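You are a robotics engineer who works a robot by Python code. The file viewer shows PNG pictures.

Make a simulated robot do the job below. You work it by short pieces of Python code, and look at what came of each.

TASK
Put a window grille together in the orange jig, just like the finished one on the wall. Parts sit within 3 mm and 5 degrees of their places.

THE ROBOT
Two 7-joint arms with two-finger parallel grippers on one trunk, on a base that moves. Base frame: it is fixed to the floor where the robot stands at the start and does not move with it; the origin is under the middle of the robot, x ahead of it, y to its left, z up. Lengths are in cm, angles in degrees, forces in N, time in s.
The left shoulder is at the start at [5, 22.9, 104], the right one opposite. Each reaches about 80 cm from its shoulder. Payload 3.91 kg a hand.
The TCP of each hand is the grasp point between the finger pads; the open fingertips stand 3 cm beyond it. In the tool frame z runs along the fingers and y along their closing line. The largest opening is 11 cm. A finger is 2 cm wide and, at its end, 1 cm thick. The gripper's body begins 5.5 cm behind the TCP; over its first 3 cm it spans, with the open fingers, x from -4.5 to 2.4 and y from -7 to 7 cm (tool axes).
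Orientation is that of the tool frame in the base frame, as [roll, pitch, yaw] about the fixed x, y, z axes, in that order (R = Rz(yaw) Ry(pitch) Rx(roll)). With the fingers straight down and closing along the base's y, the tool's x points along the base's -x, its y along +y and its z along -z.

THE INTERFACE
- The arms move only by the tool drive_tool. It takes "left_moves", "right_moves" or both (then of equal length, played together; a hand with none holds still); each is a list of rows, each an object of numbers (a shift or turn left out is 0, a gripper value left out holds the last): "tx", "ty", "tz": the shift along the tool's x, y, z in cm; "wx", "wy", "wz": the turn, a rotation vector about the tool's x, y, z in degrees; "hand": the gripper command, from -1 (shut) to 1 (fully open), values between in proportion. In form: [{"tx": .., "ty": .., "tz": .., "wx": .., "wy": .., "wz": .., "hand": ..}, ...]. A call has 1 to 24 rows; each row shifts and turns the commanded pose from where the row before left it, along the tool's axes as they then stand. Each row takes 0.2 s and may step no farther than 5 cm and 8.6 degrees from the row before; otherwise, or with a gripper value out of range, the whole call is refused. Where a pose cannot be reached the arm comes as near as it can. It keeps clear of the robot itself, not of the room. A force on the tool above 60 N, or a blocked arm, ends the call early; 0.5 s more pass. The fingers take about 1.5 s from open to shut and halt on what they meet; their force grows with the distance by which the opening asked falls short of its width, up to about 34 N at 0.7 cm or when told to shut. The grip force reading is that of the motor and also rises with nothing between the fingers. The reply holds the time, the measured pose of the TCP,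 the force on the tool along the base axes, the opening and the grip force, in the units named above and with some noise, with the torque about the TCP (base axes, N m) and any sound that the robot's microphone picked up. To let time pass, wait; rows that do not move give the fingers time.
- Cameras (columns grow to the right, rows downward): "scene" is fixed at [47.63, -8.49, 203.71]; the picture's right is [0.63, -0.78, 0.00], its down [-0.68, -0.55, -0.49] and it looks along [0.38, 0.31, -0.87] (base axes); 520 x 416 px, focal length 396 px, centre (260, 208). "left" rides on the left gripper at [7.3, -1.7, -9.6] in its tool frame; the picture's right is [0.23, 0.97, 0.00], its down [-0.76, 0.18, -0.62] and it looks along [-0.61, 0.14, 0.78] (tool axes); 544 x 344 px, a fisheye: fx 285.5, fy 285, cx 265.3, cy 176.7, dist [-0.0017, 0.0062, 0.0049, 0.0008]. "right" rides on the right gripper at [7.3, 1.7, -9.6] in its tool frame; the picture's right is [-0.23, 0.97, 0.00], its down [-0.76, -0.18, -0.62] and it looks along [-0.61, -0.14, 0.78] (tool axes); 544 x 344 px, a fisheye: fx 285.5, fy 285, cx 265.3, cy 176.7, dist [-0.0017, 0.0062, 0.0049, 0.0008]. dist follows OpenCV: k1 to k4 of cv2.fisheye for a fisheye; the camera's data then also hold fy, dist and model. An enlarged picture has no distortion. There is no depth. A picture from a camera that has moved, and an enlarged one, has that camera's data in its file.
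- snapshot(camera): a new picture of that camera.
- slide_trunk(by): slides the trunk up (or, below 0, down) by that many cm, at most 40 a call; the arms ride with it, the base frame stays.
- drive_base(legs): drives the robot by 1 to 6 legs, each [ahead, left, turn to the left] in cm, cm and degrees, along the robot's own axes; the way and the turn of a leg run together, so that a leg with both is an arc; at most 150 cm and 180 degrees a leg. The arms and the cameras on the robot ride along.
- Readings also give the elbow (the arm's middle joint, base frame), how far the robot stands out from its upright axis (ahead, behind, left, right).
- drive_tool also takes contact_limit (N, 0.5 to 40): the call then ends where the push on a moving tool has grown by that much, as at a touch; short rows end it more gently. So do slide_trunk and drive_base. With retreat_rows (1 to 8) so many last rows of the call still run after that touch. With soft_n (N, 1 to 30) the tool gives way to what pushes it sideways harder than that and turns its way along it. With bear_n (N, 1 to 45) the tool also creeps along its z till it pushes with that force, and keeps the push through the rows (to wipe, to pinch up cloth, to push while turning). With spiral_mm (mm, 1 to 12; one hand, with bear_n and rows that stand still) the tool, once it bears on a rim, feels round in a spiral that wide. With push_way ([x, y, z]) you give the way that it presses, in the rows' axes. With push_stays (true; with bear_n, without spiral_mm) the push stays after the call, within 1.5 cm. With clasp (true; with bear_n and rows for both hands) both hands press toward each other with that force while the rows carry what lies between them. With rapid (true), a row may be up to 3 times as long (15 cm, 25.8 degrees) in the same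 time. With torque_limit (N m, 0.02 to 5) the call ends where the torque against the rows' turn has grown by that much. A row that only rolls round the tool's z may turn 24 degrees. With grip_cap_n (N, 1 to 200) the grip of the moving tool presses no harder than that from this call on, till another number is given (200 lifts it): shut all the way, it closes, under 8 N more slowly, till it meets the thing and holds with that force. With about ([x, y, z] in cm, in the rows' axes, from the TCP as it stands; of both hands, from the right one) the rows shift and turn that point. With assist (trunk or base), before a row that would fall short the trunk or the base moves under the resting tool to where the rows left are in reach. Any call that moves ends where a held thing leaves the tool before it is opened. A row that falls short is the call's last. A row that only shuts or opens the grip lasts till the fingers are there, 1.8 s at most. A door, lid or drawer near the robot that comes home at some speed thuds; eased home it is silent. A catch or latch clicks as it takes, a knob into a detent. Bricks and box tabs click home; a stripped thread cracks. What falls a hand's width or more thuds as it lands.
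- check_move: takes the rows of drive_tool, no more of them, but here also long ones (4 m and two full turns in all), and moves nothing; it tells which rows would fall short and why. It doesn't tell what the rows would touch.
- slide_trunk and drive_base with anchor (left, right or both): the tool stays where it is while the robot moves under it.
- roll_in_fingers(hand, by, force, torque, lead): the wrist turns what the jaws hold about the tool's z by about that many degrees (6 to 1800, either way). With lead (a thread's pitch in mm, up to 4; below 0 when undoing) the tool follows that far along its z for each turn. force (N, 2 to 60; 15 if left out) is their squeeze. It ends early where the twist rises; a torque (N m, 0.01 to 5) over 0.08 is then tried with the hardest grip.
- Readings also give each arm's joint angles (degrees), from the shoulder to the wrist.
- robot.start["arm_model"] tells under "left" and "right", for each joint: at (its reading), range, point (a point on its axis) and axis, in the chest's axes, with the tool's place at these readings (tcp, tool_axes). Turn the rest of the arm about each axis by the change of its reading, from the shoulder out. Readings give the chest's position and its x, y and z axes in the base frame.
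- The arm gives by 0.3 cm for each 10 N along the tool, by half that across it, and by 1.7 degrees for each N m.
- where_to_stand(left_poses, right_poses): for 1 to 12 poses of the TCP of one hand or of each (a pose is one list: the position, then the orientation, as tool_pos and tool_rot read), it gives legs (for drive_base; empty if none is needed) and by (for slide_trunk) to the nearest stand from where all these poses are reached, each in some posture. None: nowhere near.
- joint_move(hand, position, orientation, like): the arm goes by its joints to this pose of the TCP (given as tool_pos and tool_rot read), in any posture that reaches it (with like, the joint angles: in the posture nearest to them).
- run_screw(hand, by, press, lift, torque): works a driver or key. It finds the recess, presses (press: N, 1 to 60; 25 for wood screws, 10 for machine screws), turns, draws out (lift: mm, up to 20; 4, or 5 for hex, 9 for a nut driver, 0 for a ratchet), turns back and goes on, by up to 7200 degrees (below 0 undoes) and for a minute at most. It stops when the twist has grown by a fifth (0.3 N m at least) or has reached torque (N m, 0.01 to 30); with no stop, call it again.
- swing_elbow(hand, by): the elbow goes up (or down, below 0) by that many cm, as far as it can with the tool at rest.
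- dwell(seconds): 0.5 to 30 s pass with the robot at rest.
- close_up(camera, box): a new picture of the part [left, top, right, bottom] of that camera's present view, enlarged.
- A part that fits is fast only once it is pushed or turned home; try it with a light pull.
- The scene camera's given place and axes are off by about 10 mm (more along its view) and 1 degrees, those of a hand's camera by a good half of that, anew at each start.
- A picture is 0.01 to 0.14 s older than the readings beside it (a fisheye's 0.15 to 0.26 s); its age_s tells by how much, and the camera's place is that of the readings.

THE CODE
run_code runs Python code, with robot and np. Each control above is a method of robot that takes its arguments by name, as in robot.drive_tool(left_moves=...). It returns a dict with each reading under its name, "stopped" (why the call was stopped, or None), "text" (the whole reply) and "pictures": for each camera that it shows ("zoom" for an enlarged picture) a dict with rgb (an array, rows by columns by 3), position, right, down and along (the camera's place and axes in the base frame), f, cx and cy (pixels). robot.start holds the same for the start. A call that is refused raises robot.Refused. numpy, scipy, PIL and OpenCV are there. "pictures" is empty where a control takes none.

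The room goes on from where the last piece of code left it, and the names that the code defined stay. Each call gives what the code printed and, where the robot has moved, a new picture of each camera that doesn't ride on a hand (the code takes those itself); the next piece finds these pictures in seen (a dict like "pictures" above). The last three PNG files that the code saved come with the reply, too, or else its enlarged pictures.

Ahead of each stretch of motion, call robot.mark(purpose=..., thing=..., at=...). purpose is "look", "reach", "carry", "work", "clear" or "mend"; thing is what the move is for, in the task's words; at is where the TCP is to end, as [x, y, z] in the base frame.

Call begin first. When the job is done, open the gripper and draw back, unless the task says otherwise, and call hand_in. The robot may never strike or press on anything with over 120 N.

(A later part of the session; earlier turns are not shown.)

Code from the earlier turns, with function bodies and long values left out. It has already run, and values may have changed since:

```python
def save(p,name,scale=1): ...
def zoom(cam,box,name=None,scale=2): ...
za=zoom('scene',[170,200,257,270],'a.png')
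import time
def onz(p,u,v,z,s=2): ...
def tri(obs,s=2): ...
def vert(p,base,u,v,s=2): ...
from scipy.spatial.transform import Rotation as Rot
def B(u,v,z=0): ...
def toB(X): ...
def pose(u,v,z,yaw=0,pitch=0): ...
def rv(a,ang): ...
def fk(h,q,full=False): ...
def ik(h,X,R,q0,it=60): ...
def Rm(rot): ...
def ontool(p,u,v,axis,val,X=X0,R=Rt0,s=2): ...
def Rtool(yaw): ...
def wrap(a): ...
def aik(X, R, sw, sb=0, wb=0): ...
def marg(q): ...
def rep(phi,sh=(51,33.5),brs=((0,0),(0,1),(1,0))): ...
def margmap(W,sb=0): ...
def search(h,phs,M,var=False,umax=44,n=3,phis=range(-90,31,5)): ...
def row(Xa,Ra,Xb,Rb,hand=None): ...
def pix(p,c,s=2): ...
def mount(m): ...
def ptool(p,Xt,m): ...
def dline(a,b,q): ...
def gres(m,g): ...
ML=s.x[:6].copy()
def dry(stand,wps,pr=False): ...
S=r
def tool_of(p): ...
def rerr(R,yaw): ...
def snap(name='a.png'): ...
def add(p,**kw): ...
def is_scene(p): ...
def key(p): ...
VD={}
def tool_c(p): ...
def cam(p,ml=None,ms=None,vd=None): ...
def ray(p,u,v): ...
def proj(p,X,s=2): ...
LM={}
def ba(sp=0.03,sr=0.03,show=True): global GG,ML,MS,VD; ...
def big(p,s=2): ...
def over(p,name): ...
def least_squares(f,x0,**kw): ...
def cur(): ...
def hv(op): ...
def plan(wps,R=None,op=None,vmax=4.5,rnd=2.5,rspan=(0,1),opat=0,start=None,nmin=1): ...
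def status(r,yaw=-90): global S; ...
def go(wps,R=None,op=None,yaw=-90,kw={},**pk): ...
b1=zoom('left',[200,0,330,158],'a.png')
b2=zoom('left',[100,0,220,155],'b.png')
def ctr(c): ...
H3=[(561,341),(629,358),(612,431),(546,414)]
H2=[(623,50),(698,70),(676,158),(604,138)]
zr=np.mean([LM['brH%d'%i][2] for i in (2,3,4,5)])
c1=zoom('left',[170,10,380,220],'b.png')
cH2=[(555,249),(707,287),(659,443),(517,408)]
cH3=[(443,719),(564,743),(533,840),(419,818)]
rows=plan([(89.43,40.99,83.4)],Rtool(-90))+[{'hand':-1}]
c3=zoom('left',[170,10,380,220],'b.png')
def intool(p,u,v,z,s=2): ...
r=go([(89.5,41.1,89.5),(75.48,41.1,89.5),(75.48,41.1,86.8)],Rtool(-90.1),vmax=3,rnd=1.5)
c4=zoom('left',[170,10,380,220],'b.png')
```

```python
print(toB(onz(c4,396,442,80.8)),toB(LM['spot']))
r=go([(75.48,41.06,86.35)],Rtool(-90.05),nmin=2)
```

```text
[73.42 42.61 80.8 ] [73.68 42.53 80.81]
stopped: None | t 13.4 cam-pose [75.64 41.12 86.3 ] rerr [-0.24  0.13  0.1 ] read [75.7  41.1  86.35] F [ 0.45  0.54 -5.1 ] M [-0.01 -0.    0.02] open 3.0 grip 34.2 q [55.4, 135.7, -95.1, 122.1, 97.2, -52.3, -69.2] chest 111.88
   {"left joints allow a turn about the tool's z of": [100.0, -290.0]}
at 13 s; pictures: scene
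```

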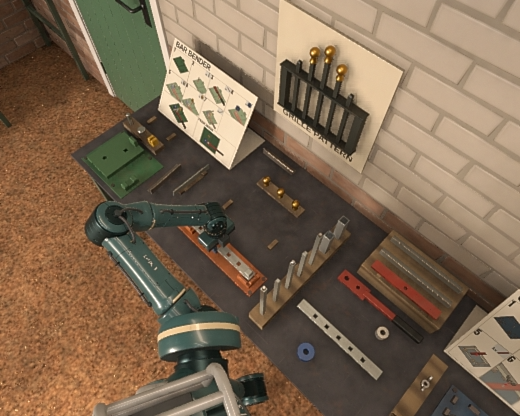

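```python
def zat(X,half=25,name=None,p=None):
    p=p or robot.snapshot(camera='left')['pictures']['left'];q=proj(p,X,1)
    box=[max(0,q[0]-half),max(0,q[1]-half),min(544,q[0]+half),min(344,q[1]+half)]
    return zoom('left',[int(round(a)) for a in box],name)
for i in range(3):
    r=robot.snapshot(camera='left');X,R=tool_of(r['pictures']['left']);print(toB(X),rerr(R,-90),r['pictures']['left']['age_s'])
c5=zoom('left',[170,10,380,220]);over(c5,'a.png');s1=zoom('scene',[205,240,292,310],'c.png')
```

```text
[75.64 41.12 86.3 ] [-0.24  0.13  0.1 ] 0.196
[75.64 41.12 86.3 ] [-0.24  0.13  0.1 ] 0.196
[75.64 41.12 86.3 ] [-0.24  0.13  0.1 ] 0.196
at 13 s; pictures: a.png, c.png
```

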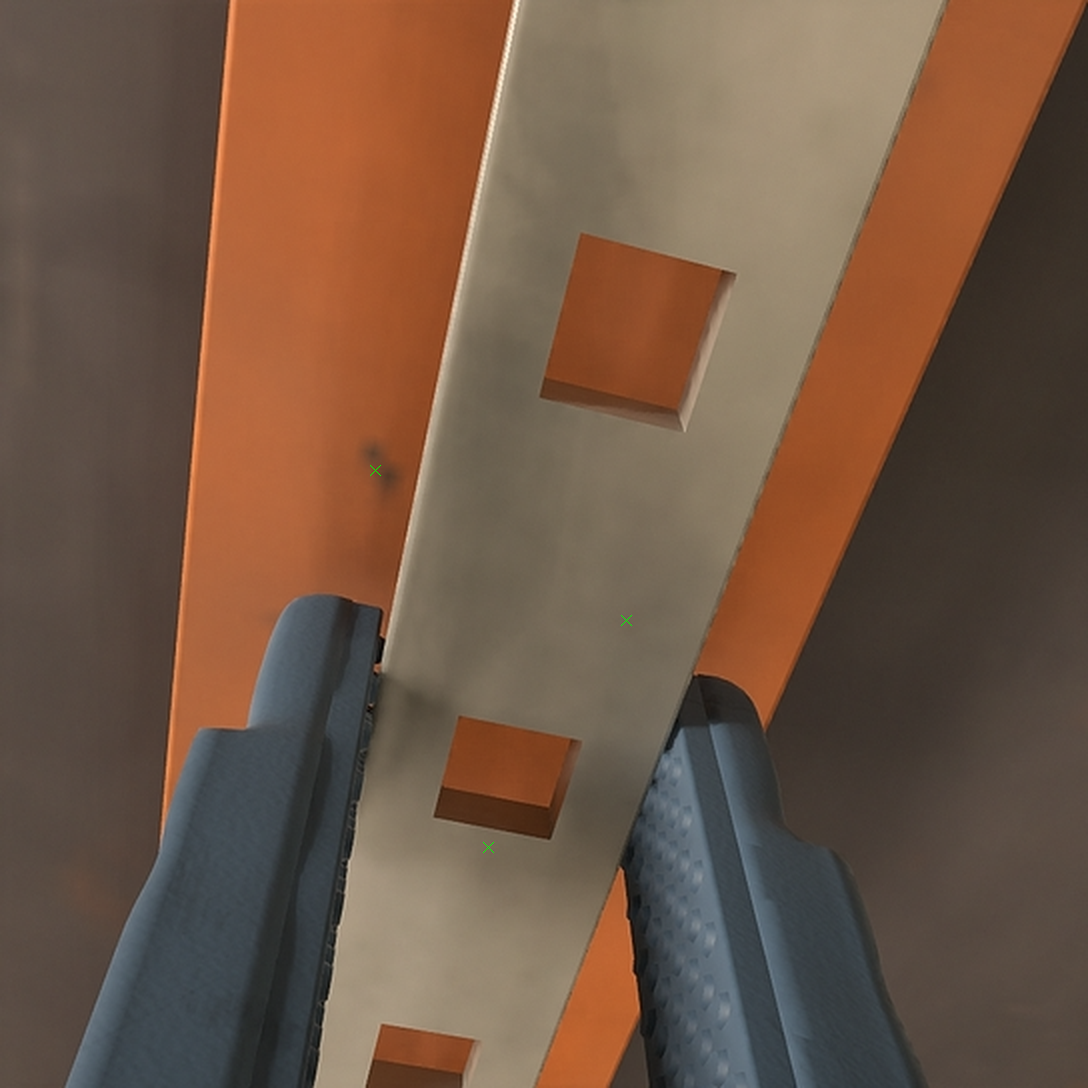

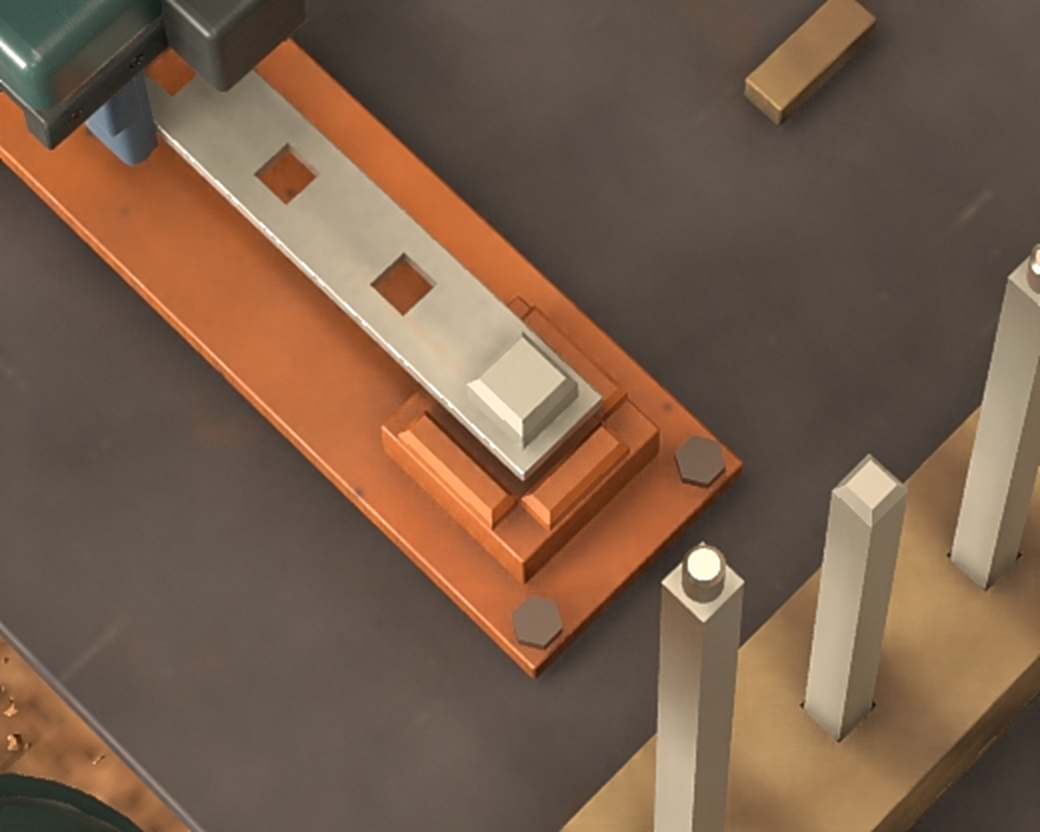

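```python
print(toB(onz(c5,380,467,80.8)),toB(LM['spot']))
for p,qs in ((c5,[(237,0),(168,780),(1081,0),(770,700)]),(c4,[(257,0),(197,700),(1055,0),(765,690)]),(b2,[(350,0),(440,750),(793,0),(766,880)])): print([toB(onz(p,*q,80.8)) for q in qs])
print([toB(onz(s1,*q,84.5)) for q in [(287,174),(403,285),(522,474),(602,398)]],toB(onz(s1,536,621,81.16)),toB(LM['boltNR']))
```

```text
[73.73 42.58 80.8 ] [73.68 42.53 80.81]
[array([71.64, 46.7 , 80.8 ]), array([71.59, 37.49, 80.8 ]), array([79.41, 48.5 , 80.8 ]), array([79.33, 40.67, 80.8 ])]
[array([71.36, 46.57, 80.8 ]), array([71.35, 38.52, 80.8 ]), array([78.96, 48.25, 80.8 ]), array([78.91, 40.38, 80.8 ])]
[array([71.59, 44.91, 80.8 ]), array([71.65, 30.57, 80.8 ]), array([79.43, 46.69, 80.8 ]), array([79.45, 28.86, 80.8 ])]
[array([75.68, 36.55, 84.5 ]), array([75.66, 32.06, 84.5 ]), array([74.2 , 26.11, 84.5 ]), array([77.13, 26.08, 84.5 ])] [72.36 23.84 81.16] [72.38 23.82 81.17]
at 13 s; pictures: none, as the robot has not moved
```

```python
def status(r,yaw=-90):
    global S;S=r;Xq,_=cur();time.sleep(1.0);X,R=cur()
    print('stopped:',r['stopped'],'| t',r['t'],'pose',toB(X),'settle',toB(X-Xq),'rerr',rerr(R,yaw),'read',toB(r['left_tool_pos']),'F',toB(r['left_contact_force']),'M',toB(r['left_moment']),'open',r['left_opening'],'grip',r['left_gripper_force'],'q',r['left_joint angles'],'chest',r['chest position'][2])
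    ex={k:v for k,v in r.items() if k not in robot.start and 'allow a turn' not in k}
    if ex:print('  ',ex)
r=go([(75.5,41.07,86.1),(75.5,41.07,84.95)],rv(B(1,0),0.15)@rv([0,0,1],-0.1)@cur()[1],vmax=0.3,rnd=0,kw=dict(contact_limit=7))
s1=zoom('scene',[205,240,292,310],'c.png')
```

```text
stopped: stopped in row 7 (left hand): the force on the tool changed by as much as was asked; the commanded pose now lies on the row's line, as far along as the tool got | t 15.6 pose [75.32 41.12 85.17] settle [0. 0. 0.] rerr [-0.05 -0.11  0.13] read [75.44 40.95 85.28] F [ 0.3  -1.08 -3.5 ] M [ 0.02 -0.04  0.  ] open 3.0 grip 34.5 q [55.2, 134.5, -97.0, 122.1, 95.2, -50.1, -67.9] chest 111.88
   {'stopped in row 7 (left hand)': "the force on the tool changed by as much as was asked; the commanded pose now lies on the row's line, as far along as the tool got"}
at 16 s; pictures: scene, c.png
```

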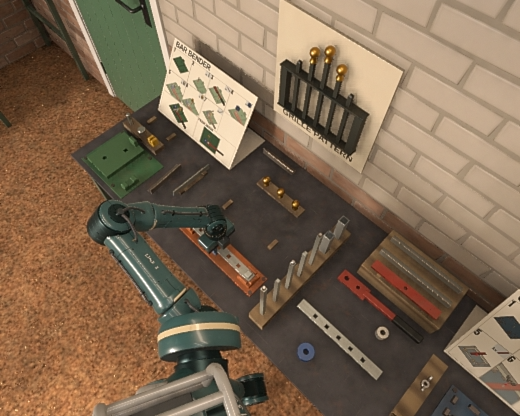

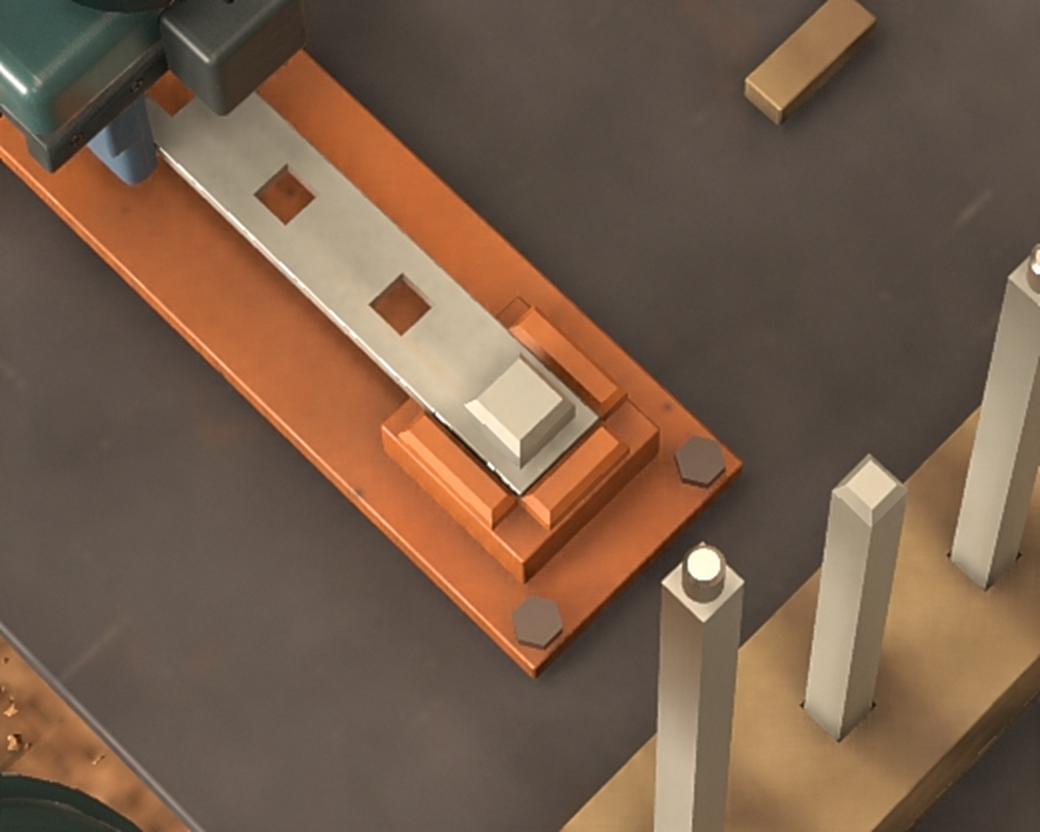

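```python
print([toB(onz(s1,*q,83.35)) for q in [(284,194),(400,305),(519,493),(598,417)]])
c6=zoom('left',[170,10,380,220]);over(c6,'a.png');print(toB(tool_of(c6)[0]))
```

```text
[array([75.5 , 36.58, 83.35]), array([75.48, 32.06, 83.35]), array([74.03, 26.09, 83.35]), array([76.96, 26.07, 83.35])]
[75.32 41.12 85.17]
at 16 s; pictures: a.png
```

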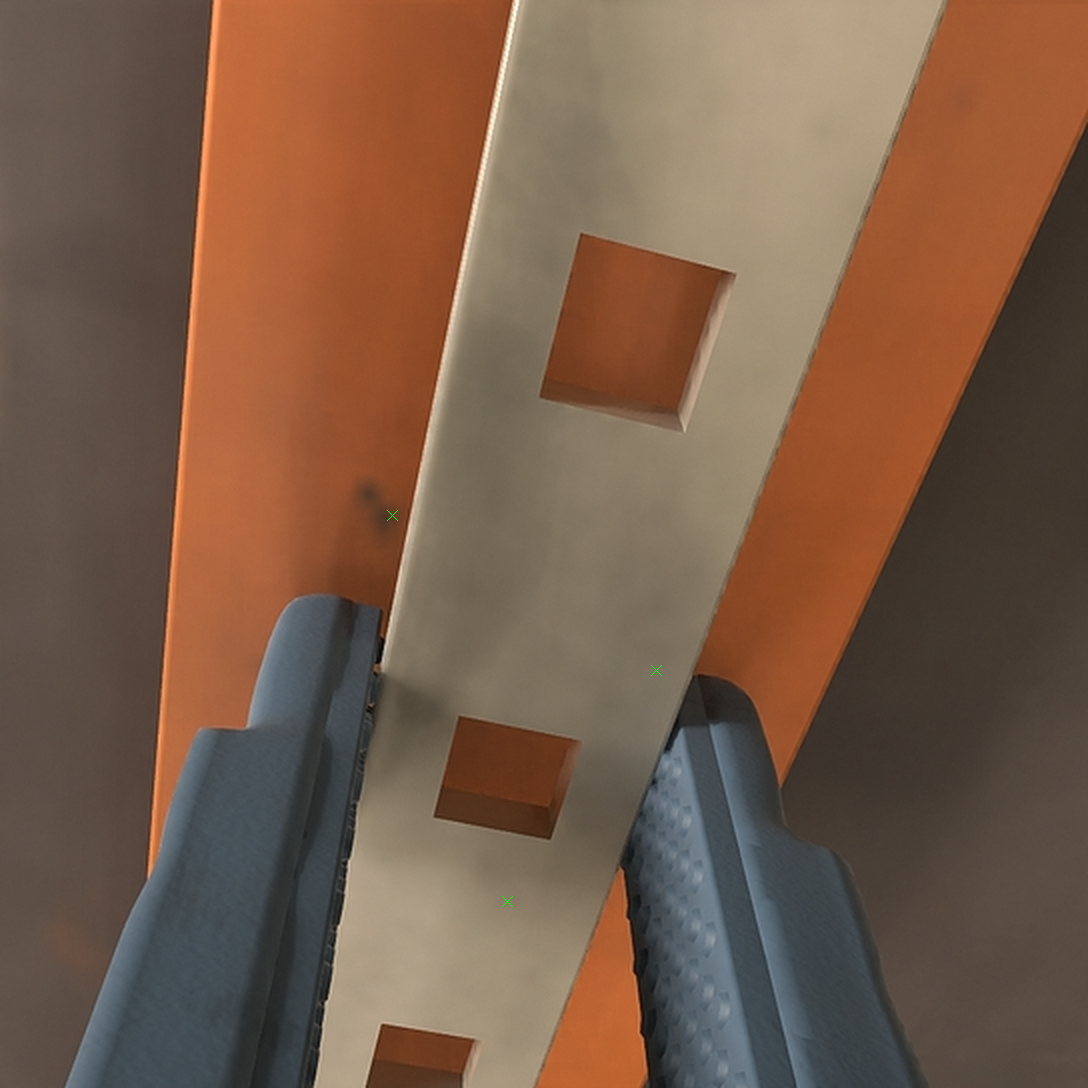

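```python
def segd(a,b,c,d):
    s=np.linspace(0,1,25)[:,None];A=a+(b-a)*s;C=c+(d-c)*s
    return np.linalg.norm(A[:,None]-C[None],axis=2).min()
OBST={k:(LM[k]*[1,1,0]+[0,0,80],LM[k]) for k in ('b1','b2','b3','b4','b5')}
def clr(u,v,z,yaw=-90,sb=1):
    C=np.array(S['chest position']);A=np.array(S['chest axes']).T;out=[]
    for sw in range(-20,140,10):
        q=aik(A.T@(B(u,v,z)-C),A.T@Rtool(yaw),sw,sb,0)
        if marg(q)>-1:
            pts=fk('left',q,True)[2]@A.T+C
            out.append(f"{sw}:m{marg(q):.0f}/c{min(min(segd(pts[1],pts[3],*o),segd(pts[3],pts[5],*o)) for o in OBST.values()):.0f}")
    print((u,v,z,yaw),' '.join(out))
clr(105.4,16,94.7);clr(98.3,16,95,-180);clr(75.5,27.5,98);clr(75.5,54.5,98);clr(80.9,-4.7,83.5);clr(80.9,-4.7,95);clr(80.9,-4.7,114)
print(rerr(Rm(S['left_tool_rot']),-90))
```

```text
(105.4, 16, 94.7, -90) 20:m6/c12 30:m11/c12 40:m16/c12 50:m15/c12 60:m11/c12 70:m3/c12
(98.3, 16, 95, -180) 20:m3/c10 30:m10/c10 40:m17/c10 50:m23/c10 60:m30/c10 70:m26/c10 80:m12/c10
(75.5, 27.5, 98, -90) 50:m4/c15 60:m9/c15 70:m14/c15 80:m18/c15 90:m21/c15 100:m12/c15 110:m3/c15
(75.5, 54.5, 98, -90) -20:m4/c17 20:m1/c18 30:m1/c18 40:m1/c18 50:m1/c18 60:m1/c18 70:m2/c18 80:m3/c18 90:m4/c18 100:m5/c18 110:m5/c18
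(80.9, -4.7, 83.5, -90) 50:m2/c9
(80.9, -4.7, 95, -90) 50:m5/c13 60:m11/c11 70:m4/c10
(80.9, -4.7, 114, -90) 50:m1/c16 60:m7/c15 70:m11/c14 80:m13/c12 90:m5/c11
[ 0.1 -0.1  0.1]
at 16 s; pictures: none, as the robot has not moved
```

```python
def cur():
    X,R=tool_of(robot.snapshot(camera='left')['pictures']['left'])
    X=(X+np.array(S['left_tool_pos'])+B(0.04,0.1,-0.1))/2
    R=Rot.from_matrix([R,Rm(S['left_tool_rot'])]).mean().as_matrix()
    return X,R
def status(r,yaw=-90):
    global S;S=r;time.sleep(0.8);X,R=tool_of(robot.snapshot(camera='left')['pictures']['left'])
    print('stopped:',r['stopped'],'| t',r['t'],'cam',toB(X),rerr(R,yaw),'read',toB(r['left_tool_pos']),rerr(Rm(r['left_tool_rot']),yaw),'F',toB(r['left_contact_force']),'M',toB(r['left_moment']),'open',r['left_opening'],'grip',r['left_gripper_force'],'q',r['left_joint angles'],'chest',toB(r['chest position']))
    ex={k:v for k,v in r.items() if k not in robot.start and 'allow a turn' not in k and not k.startswith('stopped')}
    if ex:print('  ',ex)
def go(wps,R=None,op=None,yaw=-90,kw={},pre=[],post=[],**pk):
    rows=pre+plan(wps,R,op,**pk)+post;assert len(rows)<=24,len(rows)
    c=robot.check_move(left_moves=rows)['text']
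    if 'every row' not in c: raise RuntimeError(c)
    r=robot.drive_tool(left_moves=rows,**kw);status(r,yaw);return r
def mark(purpose,thing,at): robot.mark(purpose=purpose,thing=thing,at=[round(float(a),1) for a in B(*at)])
mark('clear','bottom rail',(75.5,41.1,85.2))
r=robot.drive_tool(left_moves=[{'hand':hv(4.6)}]);status(r)
mark('reach','first post (square tube)',(105.4,16,94.7))
r=go([(75.5,41.1,92),(103,29,102),(105.4,16,103),(105.4,16,100.5)],Rtool(-90),rnd=2)
L5=snap()
```

```text
stopped: None | t 16.1 cam [75.34 41.12 85.17] [-0.04 -0.12  0.12] read [75.46 40.96 85.28] [ 0.1 -0.1  0.1] F [ 0.63 -0.24 -0.2 ] M [ 0.01  0.   -0.02] open 4.6 grip 0.1 q [55.2, 134.5, -97.1, 122.0, 95.3, -50.1, -67.9] chest [ 33.97   3.89 111.89]
   {'left_mean force': [-0.29, 0.29, -0.64], 'right_mean force': [0.18, 0.1, -0.1]}
stopped: None | t 19.4 cam [105.29  16.02 100.4 ] [ 0.09  0.15 -0.01] read [105.18  15.88 100.37] [0.1 0.2 0.1] F [-0.3  -0.03 -0.8 ] M [ 0.02  0.   -0.02] open 4.6 grip 0.1 q [76.2, 61.7, -50.6, 63.8, 71.2, -111.1, -55.7] chest [ 33.97   3.88 111.87]
at 19 s; pictures: scene, a.png
```

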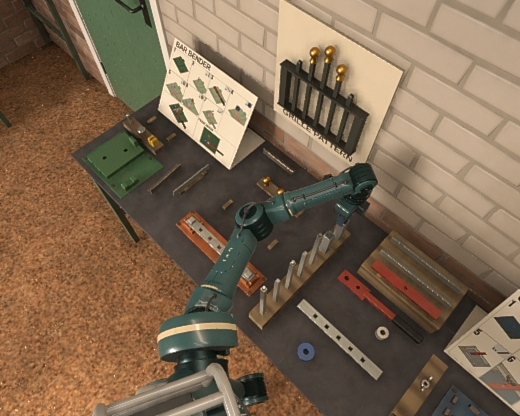

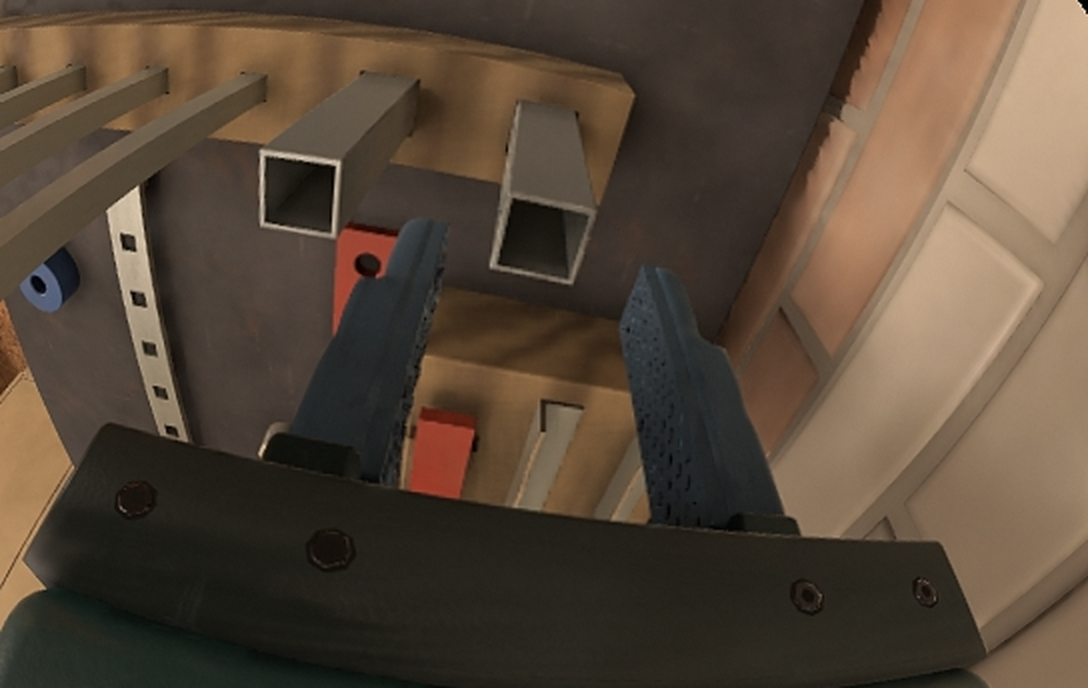

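```python
d1=zoom('left',[120,25,310,150],'a.png');s2=zoom('scene',[172,203,272,298],'b.png');d2=zoom('left',[5,85,110,230],'c.png')
```

```text
at 19 s; pictures: a.png, b.png, c.png
```

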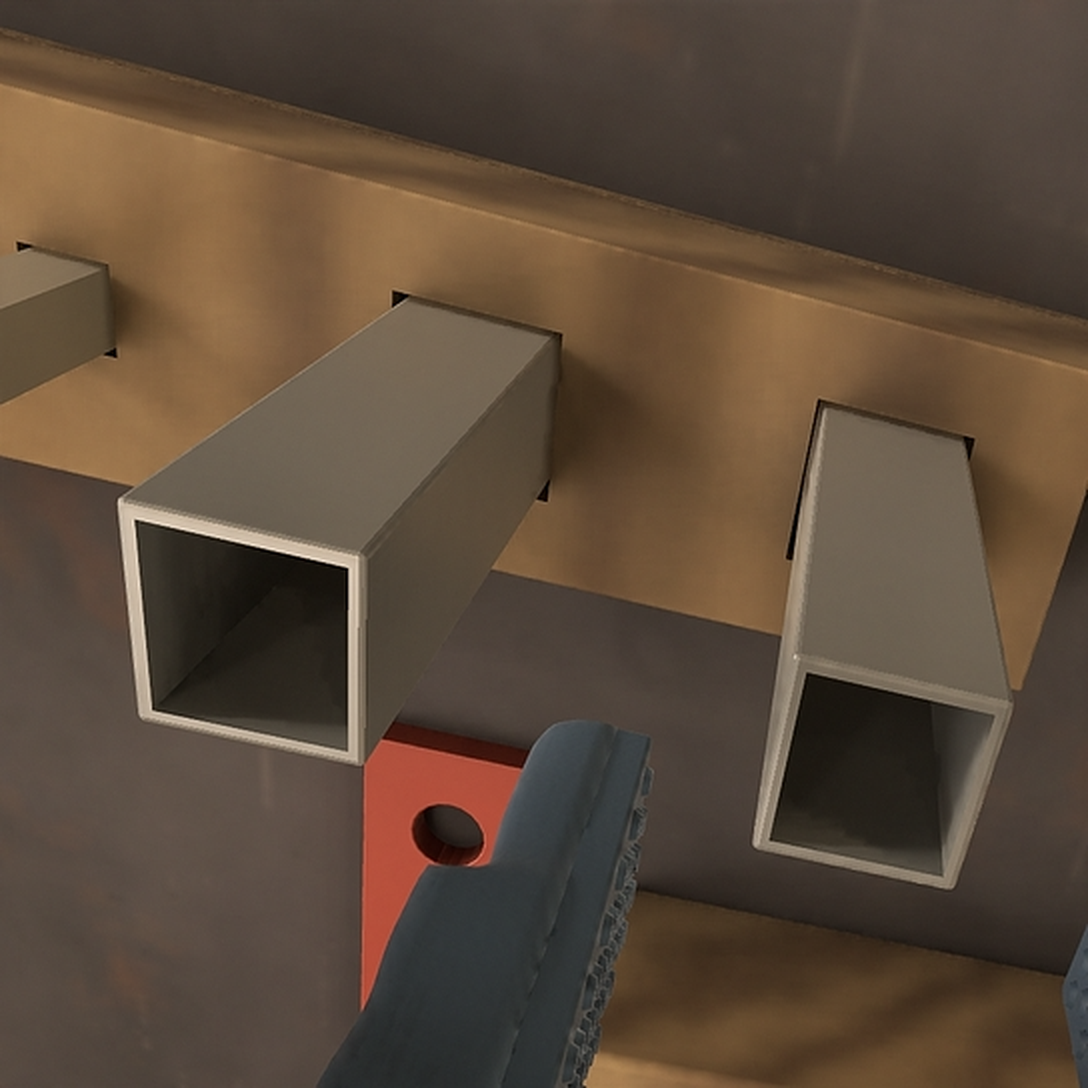

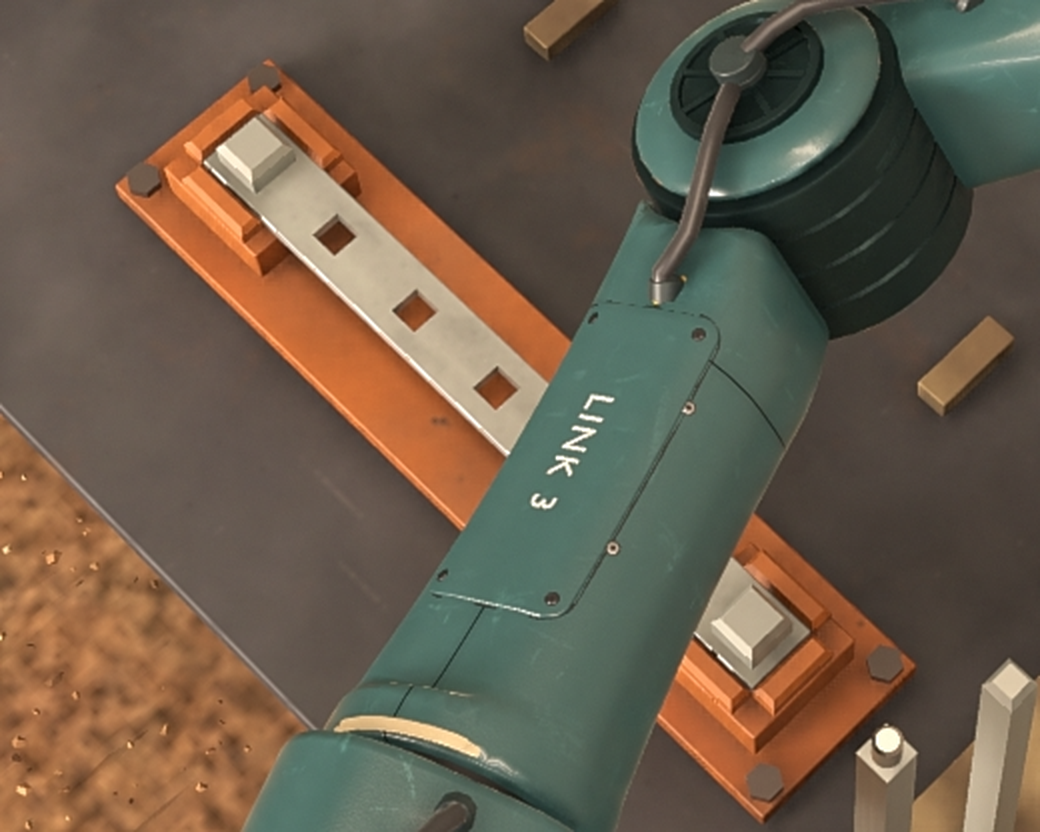

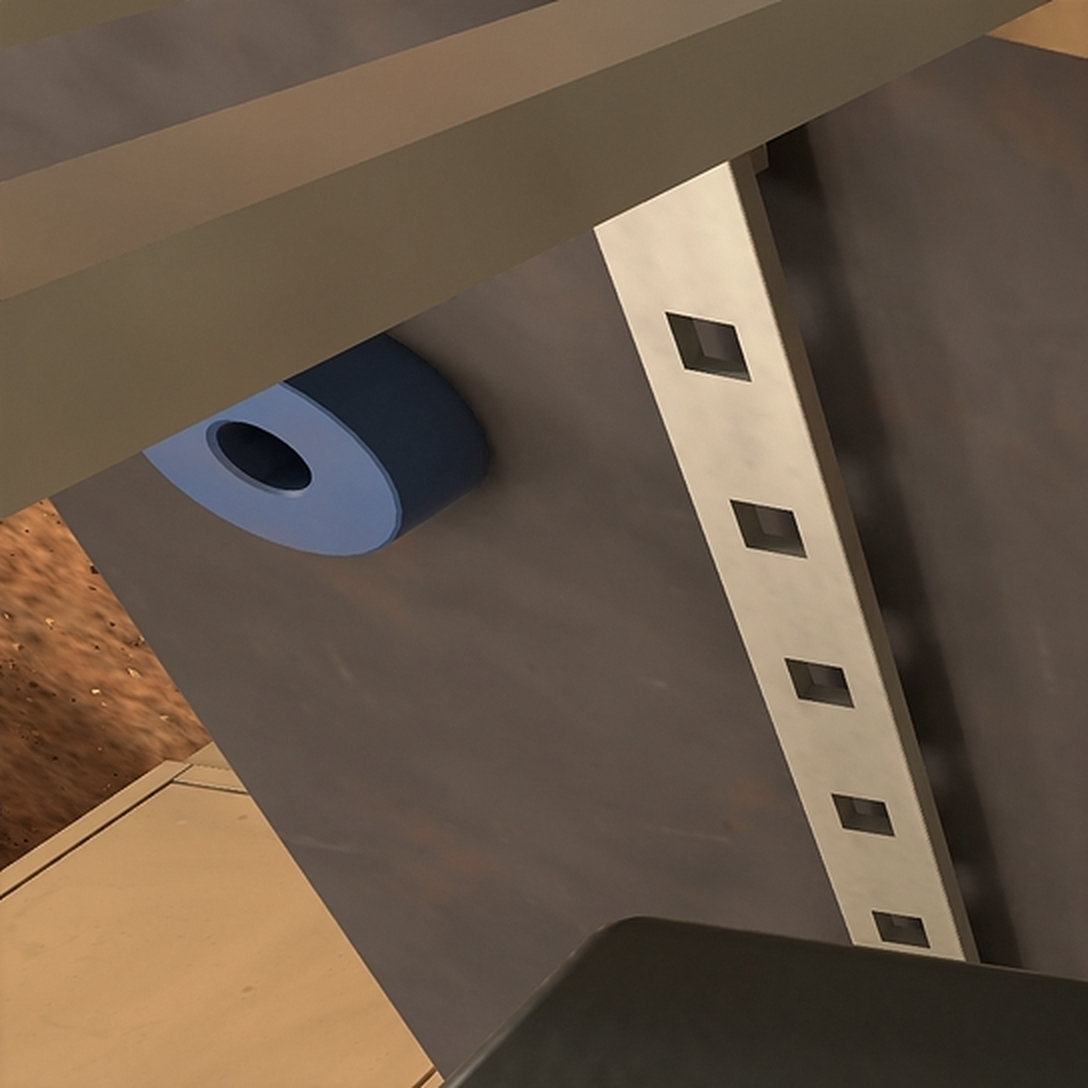

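```python
add(d1,fpNL=(793,657),fpFL=(1011,704),fpFR=(950,890),fpNR=(753,849),npNL=(118,500),npFL=(365,556),npFR=(362,766),npNR=(139,719))
add(d2,trH1=ctr([(665,311),(736,327),(752,382),(684,369)]),trH3=ctr([(784,658),(843,668),(854,708),(797,698)]),trH5=ctr([(872,910),(922,917),(931,948),(881,940)]))
ba(0.1,0.15)
def tool_v(p):
    X,R=tool_c(p);d=VD.get(key(p),np.zeros(6));return X+d[:3],Rot.from_rotvec(np.radians(d[3:])).as_matrix()@R
FP=np.mean([LM['fp'+k] for k in ('NL','FL','FR','NR')],0);NP=np.mean([LM['np'+k] for k in ('NL','FL','FR','NR')],0)
print(toB(FP),toB(NP),'tool',toB(tool_v(d1)[0]),rerr(tool_v(d1)[1],-90))
print('inner',[toB(onz(d1,*q,FP[2])) for q in [(805,672),(994,714),(943,876),(770,841)]])
print('rail',[toB(onz(s2,*q,83.35)) for q in [(335,234),(415,310),(496,387)]])
```

```text
rms px 0.6385067634120853
ML [-0.33  0.03  0.7   0.62 -0.23  0.2 ] MS [-0.09  0.33 -1.09 -0.47  0.24 -0.28] cost 36.26614427569374
[ 30.97  22.36 121.71] [ 0.   -0.01  0.04  0.   -0.03  0.  ]
[ 71.95  -4.13 129.72] [ 0.02 -0.01  0.03 -0.05 -0.04 -0.09]
[ 91.59  40.2  115.49] [-0.03 -0.03 -0.09  0.07 -0.05 -0.01]
[92.1  39.98 93.18] [ 0.02  0.04  0.    0.   -0.    0.03]
[105.35  13.45 110.02] [-0.01 -0.    0.03  0.02  0.06  0.02]
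boltNR [72.39 23.84 81.12]; boltFR [78.54 23.82 81.13]; plateNR [71.57 23.1  80.53]; rackNL [67.   18.81 84.69]; rackNR [67.03 13.31 84.72]; rackNLb [66.94 18.82 79.75]; rackNRb [67.   13.24 79.73]; boltNL [72.45 58.3  81.09]; plateNL [71.55 58.99 80.63]; spot [73.69 42.56 80.76]; trNL [79.52 10.3  81.55]; trFL [82.41 10.27 81.71]; trNR [ 79.38 -19.53  81.88]; trFR [ 82.36 -19.58  81.72]; blue [71.09 -0.4  82.54]; white [ 91.03 -13.13  82.41]; trH1 [80.92  4.3  81.77]; trH3 [80.9  -4.67 81.81]; trH5 [ 80.89 -13.64  81.8 ]; npNR [97.18 14.79 95.29]; npNL [97.18 17.2  95.25]; npFL [99.62 17.19 95.24]; npFR [99.6  14.75 95.25]; fpNR [104.14  14.77  95.3 ]; fpNL [104.14  17.16  95.27]; fpFL [106.59  17.16  95.22]; fpFR [106.56  14.73  95.25]; b5NR [ 91.46  15.44 104.59]; b5NL [ 91.29  16.51 104.85]; b5FR [ 92.46  15.32 104.86]; b5 [ 91.88  15.92 106.  ]; b4 [ 86.51  16.   102.24]; spot2 [77.15 41.38 80.76]; spot3 [76.26 37.41 80.72]; brH1 [89.41 49.95 81.65]; brH3 [89.45 41.01 81.53]; brH5 [89.44 32.06 81.52]; b1 [ 70.01  15.93 109.03]; b3 [ 80.95  15.95 105.8 ]; b2 [ 75.52  16.04 102.24]; f1 [104.99  48.01  83.55]; f2 [104.94  41.01  83.58]; f3 [104.95  34.    83.57]; brH2 [89.44 45.51 81.55]; brH4 [89.44 36.54 81.53]; brNR [87.96 26.07 81.45]; brFR [90.95 26.05 81.41]; plNL [88.65 28.28 82.81]; plFL [90.25 28.26 82.78]; plFR [90.26 26.72 82.86]; kRNL [72.93 30.21 82.65]; kRFL [78.06 30.22 82.64]; kRNR [72.91 24.91 82.67]; kRFR [77.99 24.89 82.8 ]; kLNR [73.05 51.95 82.58]; kLNL [72.96 57.2  82.64]; kLFR [78.12 51.93 82.62]; h2c0 [88.81 46.15 81.6 ]; h3c0 [88.81 41.65 81.55]; h2c1 [90.09 46.16 81.62]; h3c1 [90.09 41.66 81.55]; h2c2 [90.07 44.89 81.7 ]; h3c2 [90.08 40.37 81.55]; h2c3 [88.81 44.89 81.66]; h3c3 [88.8  40.39 81.57]
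[105.36  15.96  95.26] [98.39 15.98 95.26] tool [105.28  16.02 100.43] [0.11 0.21 0.02]
inner [array([104.3 ,  17.02,  95.26]), array([106.43,  17.03,  95.26]), array([106.43,  14.9 ,  95.26]), array([104.32,  14.89,  95.26])]
rail [array([75.55, 50.1 , 83.35]), array([75.55, 45.57, 83.35]), array([75.55, 41.09, 83.35])]
at 19 s; pictures: none, as the robot has not moved
```

```python
r=go([(105.36,15.96,94.8)],Rtool(-90),start=tool_v(d1),vmax=2.5,post=[{'hand':-1}])
d3=zoom('left',[200,20,350,230],'a.png')
```

```text
stopped: None | t 21.2 cam [105.35  15.96  94.57] [0.11 0.12 0.01] read [105.32  15.84  94.59] [0.1 0.1 0.1] F [0.42 0.84 0.7 ] M [ 0.04 -0.03  0.  ] open 2.5 grip 34.0 q [68.0, 62.8, -50.5, 65.2, 72.3, -103.5, -55.1] chest [ 33.97   3.89 111.86]
at 21 s; pictures: scene, a.png
```

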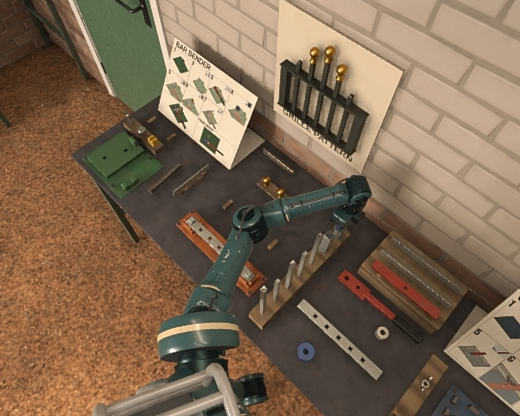

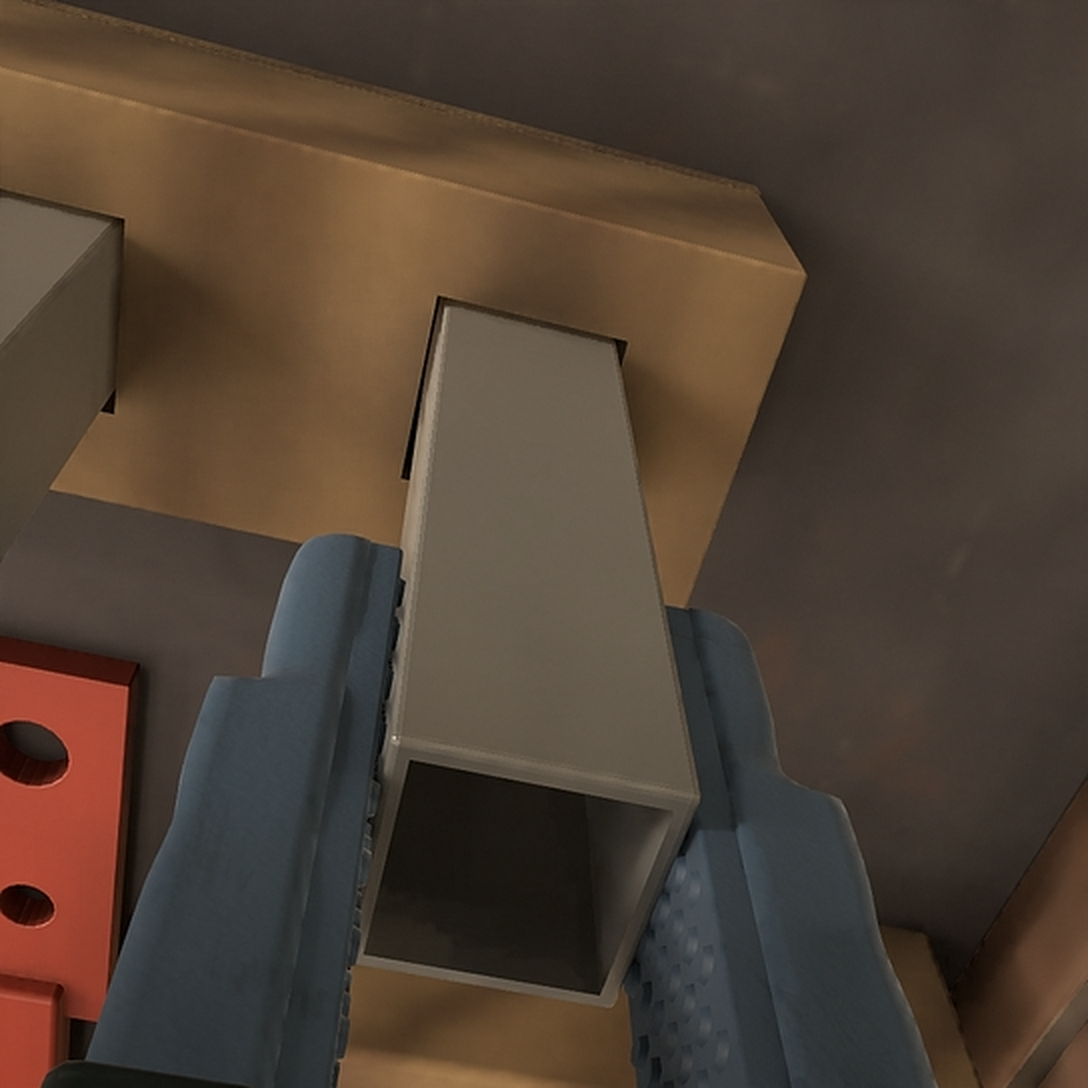

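```python
mark('carry','first post onto the left plug of the bottom rail',(75.55,54.55,97.6))
r=go([(105.35,15.96,104),(102,27,104),(75.55,54.55,104),(75.55,54.55,99.9)],Rtool(-90),rnd=1.5,rspan=(0.2,0.8),vmax=4)
L6=snap()
```

```text
stopped: None | t 25.3 cam [ 75.63  54.55 100.12] [0.01 0.   0.05] read [ 75.79  54.59 100.17] [ 0.  -0.1  0.1] F [-0.17  0.79 -1.8 ] M [0.05 0.03 0.01] open 2.5 grip 33.7 q [82.5, 142.4, -77.8, 97.2, 96.9, -96.7, -96.2] chest [ 33.98   3.91 111.84]
at 25 s; pictures: scene, a.png
```

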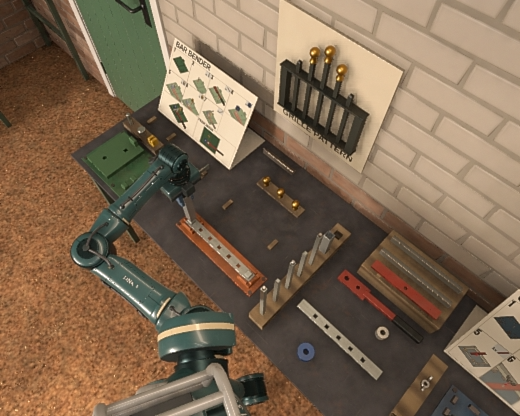

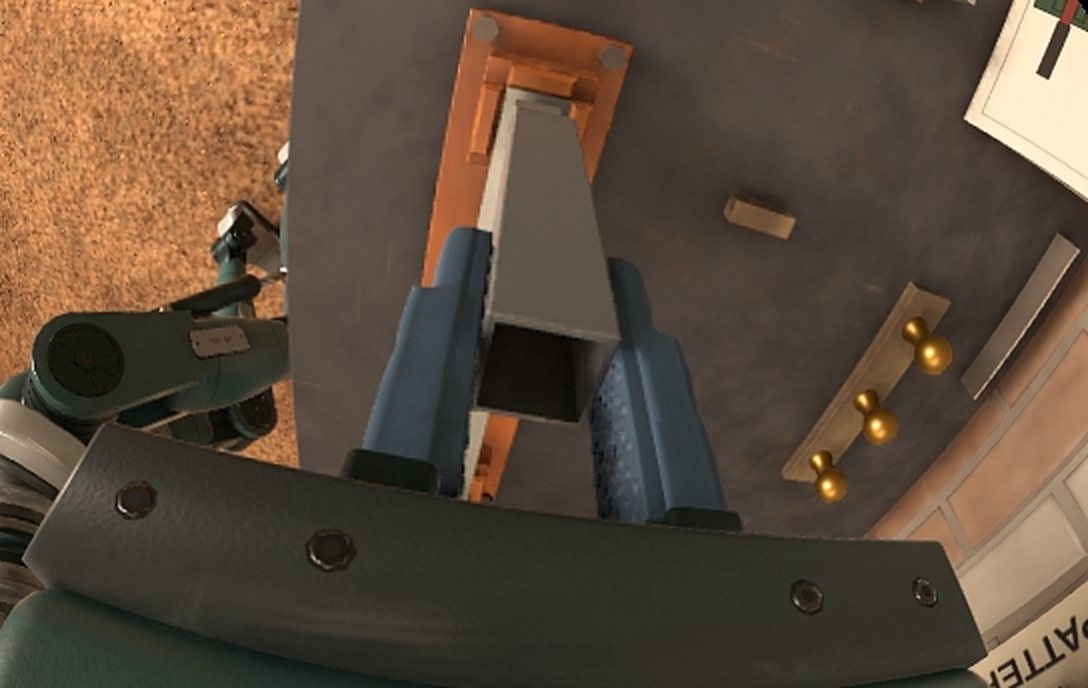

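```python
e1=zoom('left',[228,2,320,88],'a.png');s3=zoom('scene',[150,180,237,250],'b.png')
```

```text
at 25 s; pictures: a.png, b.png
```

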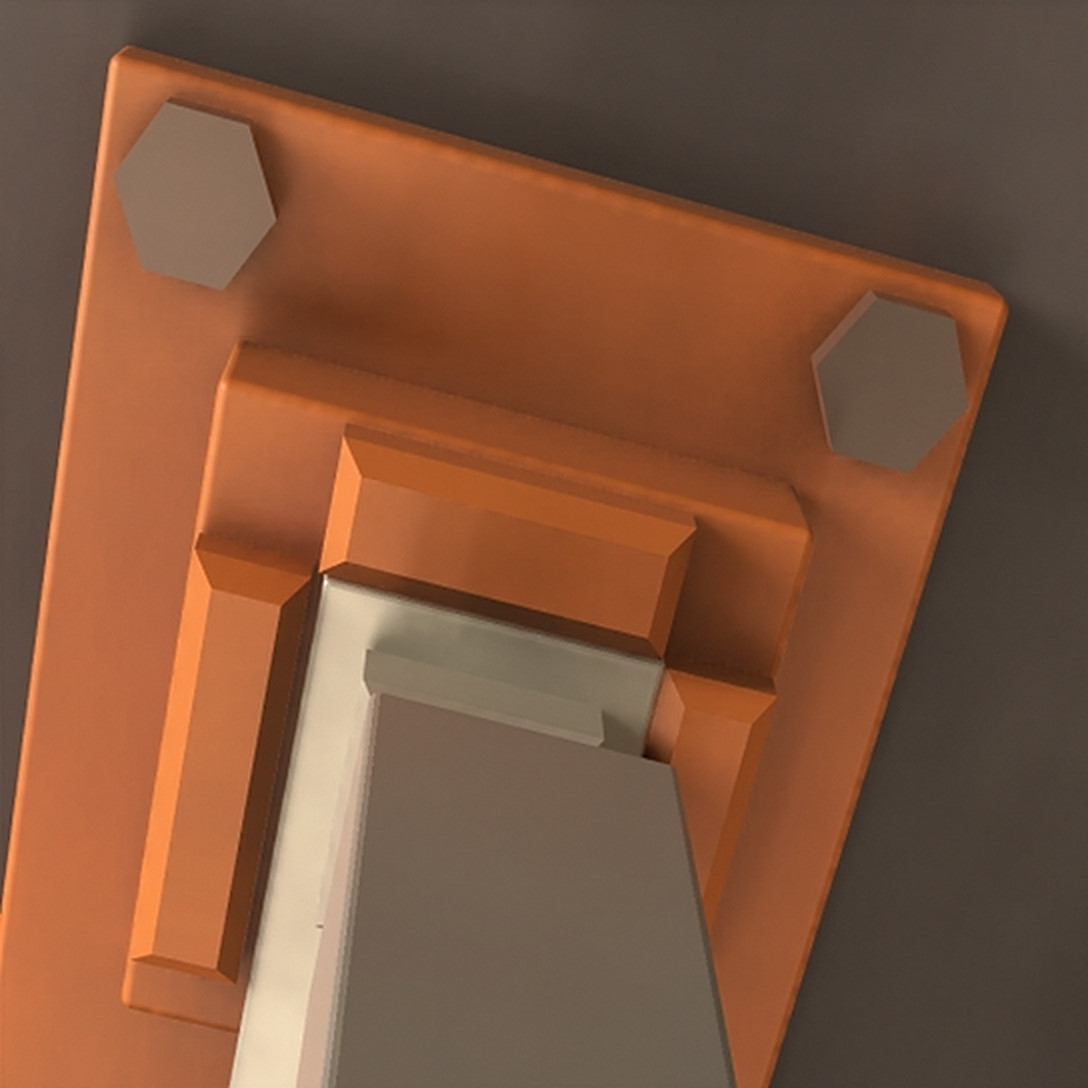

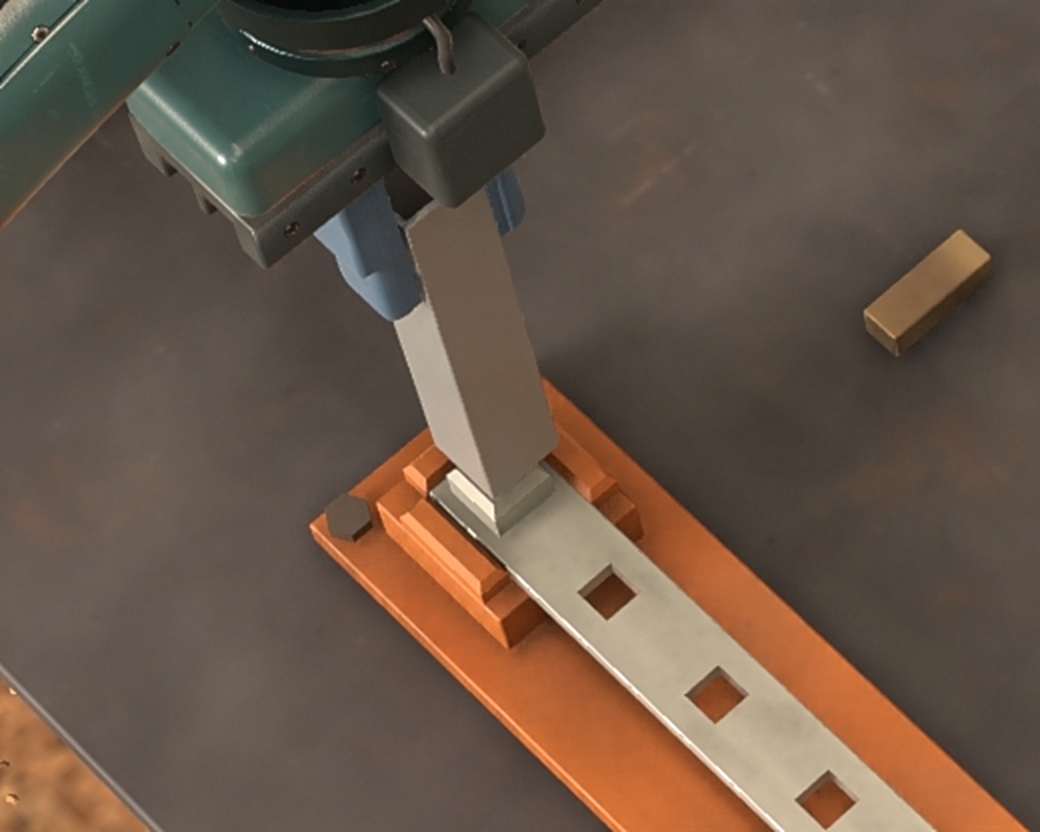

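```python
add(e1,boltNL=(194,194),boltFL=(892,383),kLNL=(221,381),kLFL=(811,535));add(za,boltFL=(273,140),kLFL=(276,152))
ba(0.1,0.15,False)
print('tool',toB(tool_v(e1)[0]),rerr(tool_v(e1)[1],-90),toB(LM['boltNL']),toB(LM['boltFL']),toB(LM['kLNL']))
ZR=83.32
print('plug',[toB(onz(e1,*q,ZR)) for q in [(367,648),(602,709)]],[toB(onz(s3,*q,ZR)) for q in [(500,534),(553,486)]])
for z in (85.5,85.8,86.1): print('post',[toB(onz(e1,*q,z)) for q in [(375,693),(673,767)]],[toB(onz(s3,*q,z)) for q in [(434,442),(493,501),(559,443)]])
```

```text
rms px 0.6322913459116647
ML [-0.33  0.02  0.7   0.61 -0.22  0.18] MS [-0.07  0.35 -1.07 -0.5   0.25 -0.23] cost 37.889105519587126
[ 30.97  22.36 121.71] [-0.01 -0.04  0.04 -0.   -0.03 -0.  ]
[ 71.95  -4.13 129.72] [ 0.01 -0.01  0.03 -0.08 -0.03 -0.07]
[ 79.42  54.61 109.72] [ 0.11  0.03  0.01  0.03 -0.09 -0.03]
[ 91.59  40.2  115.49] [-0.06 -0.03 -0.09  0.06 -0.01  0.  ]
[92.1  39.98 93.18] [-0.03  0.04 -0.    0.    0.    0.04]
[105.35  13.45 110.02] [-0.02  0.01  0.02  0.01  0.07  0.05]
tool [ 75.74  54.59 100.13] [ 0.05 -0.08  0.02] [72.36 58.23 81.15] [78.57 58.23 81.24] [72.9  57.16 82.67]
plug [array([74.5 , 55.57, 83.32]), array([76.58, 55.56, 83.32])] [array([74.56, 53.59, 83.32]), array([76.61, 53.67, 83.32])]
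post [array([74.59, 55.77, 85.5 ]), array([77.04, 55.77, 85.5 ])] [array([74.67, 56.04, 85.5 ]), array([74.61, 53.46, 85.5 ]), array([77.1 , 53.52, 85.5 ])]
post [array([74.58, 55.85, 85.8 ]), array([77.  , 55.85, 85.8 ])] [array([74.6 , 55.89, 85.8 ]), array([74.54, 53.31, 85.8 ]), array([77.02, 53.37, 85.8 ])]
post [array([74.58, 55.92, 86.1 ]), array([76.96, 55.92, 86.1 ])] [array([74.53, 55.74, 86.1 ]), array([74.47, 53.17, 86.1 ]), array([76.95, 53.23, 86.1 ])]
at 25 s; pictures: none, as the robot has not moved
```

```python
def rel(p,ds,dR=None,**kw):
    X,R=tool_v(p) if p is not None else cur();b=toB(X)
    return go([tuple(b+d) for d in ds],R if dR is None else dR@R,start=(X,R),**kw)
r=rel(e1,[(-0.24,-0.04,-0.8),(-0.24,-0.04,-3.0)],vmax=0.4,rnd=0,kw=dict(contact_limit=10))
e2=zoom('left',[228,2,320,88],'a.png');s3=zoom('scene',[150,180,237,250],'b.png')
```

```text
stopped: stopped in row 10 (left hand): the force on the tool changed by as much as was asked; the commanded pose now lies on the row's line, as far along as the tool got | t 27.7 cam [75.4  54.56 97.56] [ 0.03 -0.04  0.06] read [75.44 54.36 97.82] [ 0.  -0.1  0.1] F [0.27 0.33 0.6 ] M [0.01 0.02 0.01] open 2.5 grip 34.1 q [84.1, 143.1, -81.9, 98.5, 95.4, -93.7, -96.1] chest [ 33.98   3.88 111.83]
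at 28 s; pictures: scene, a.png, b.png
```

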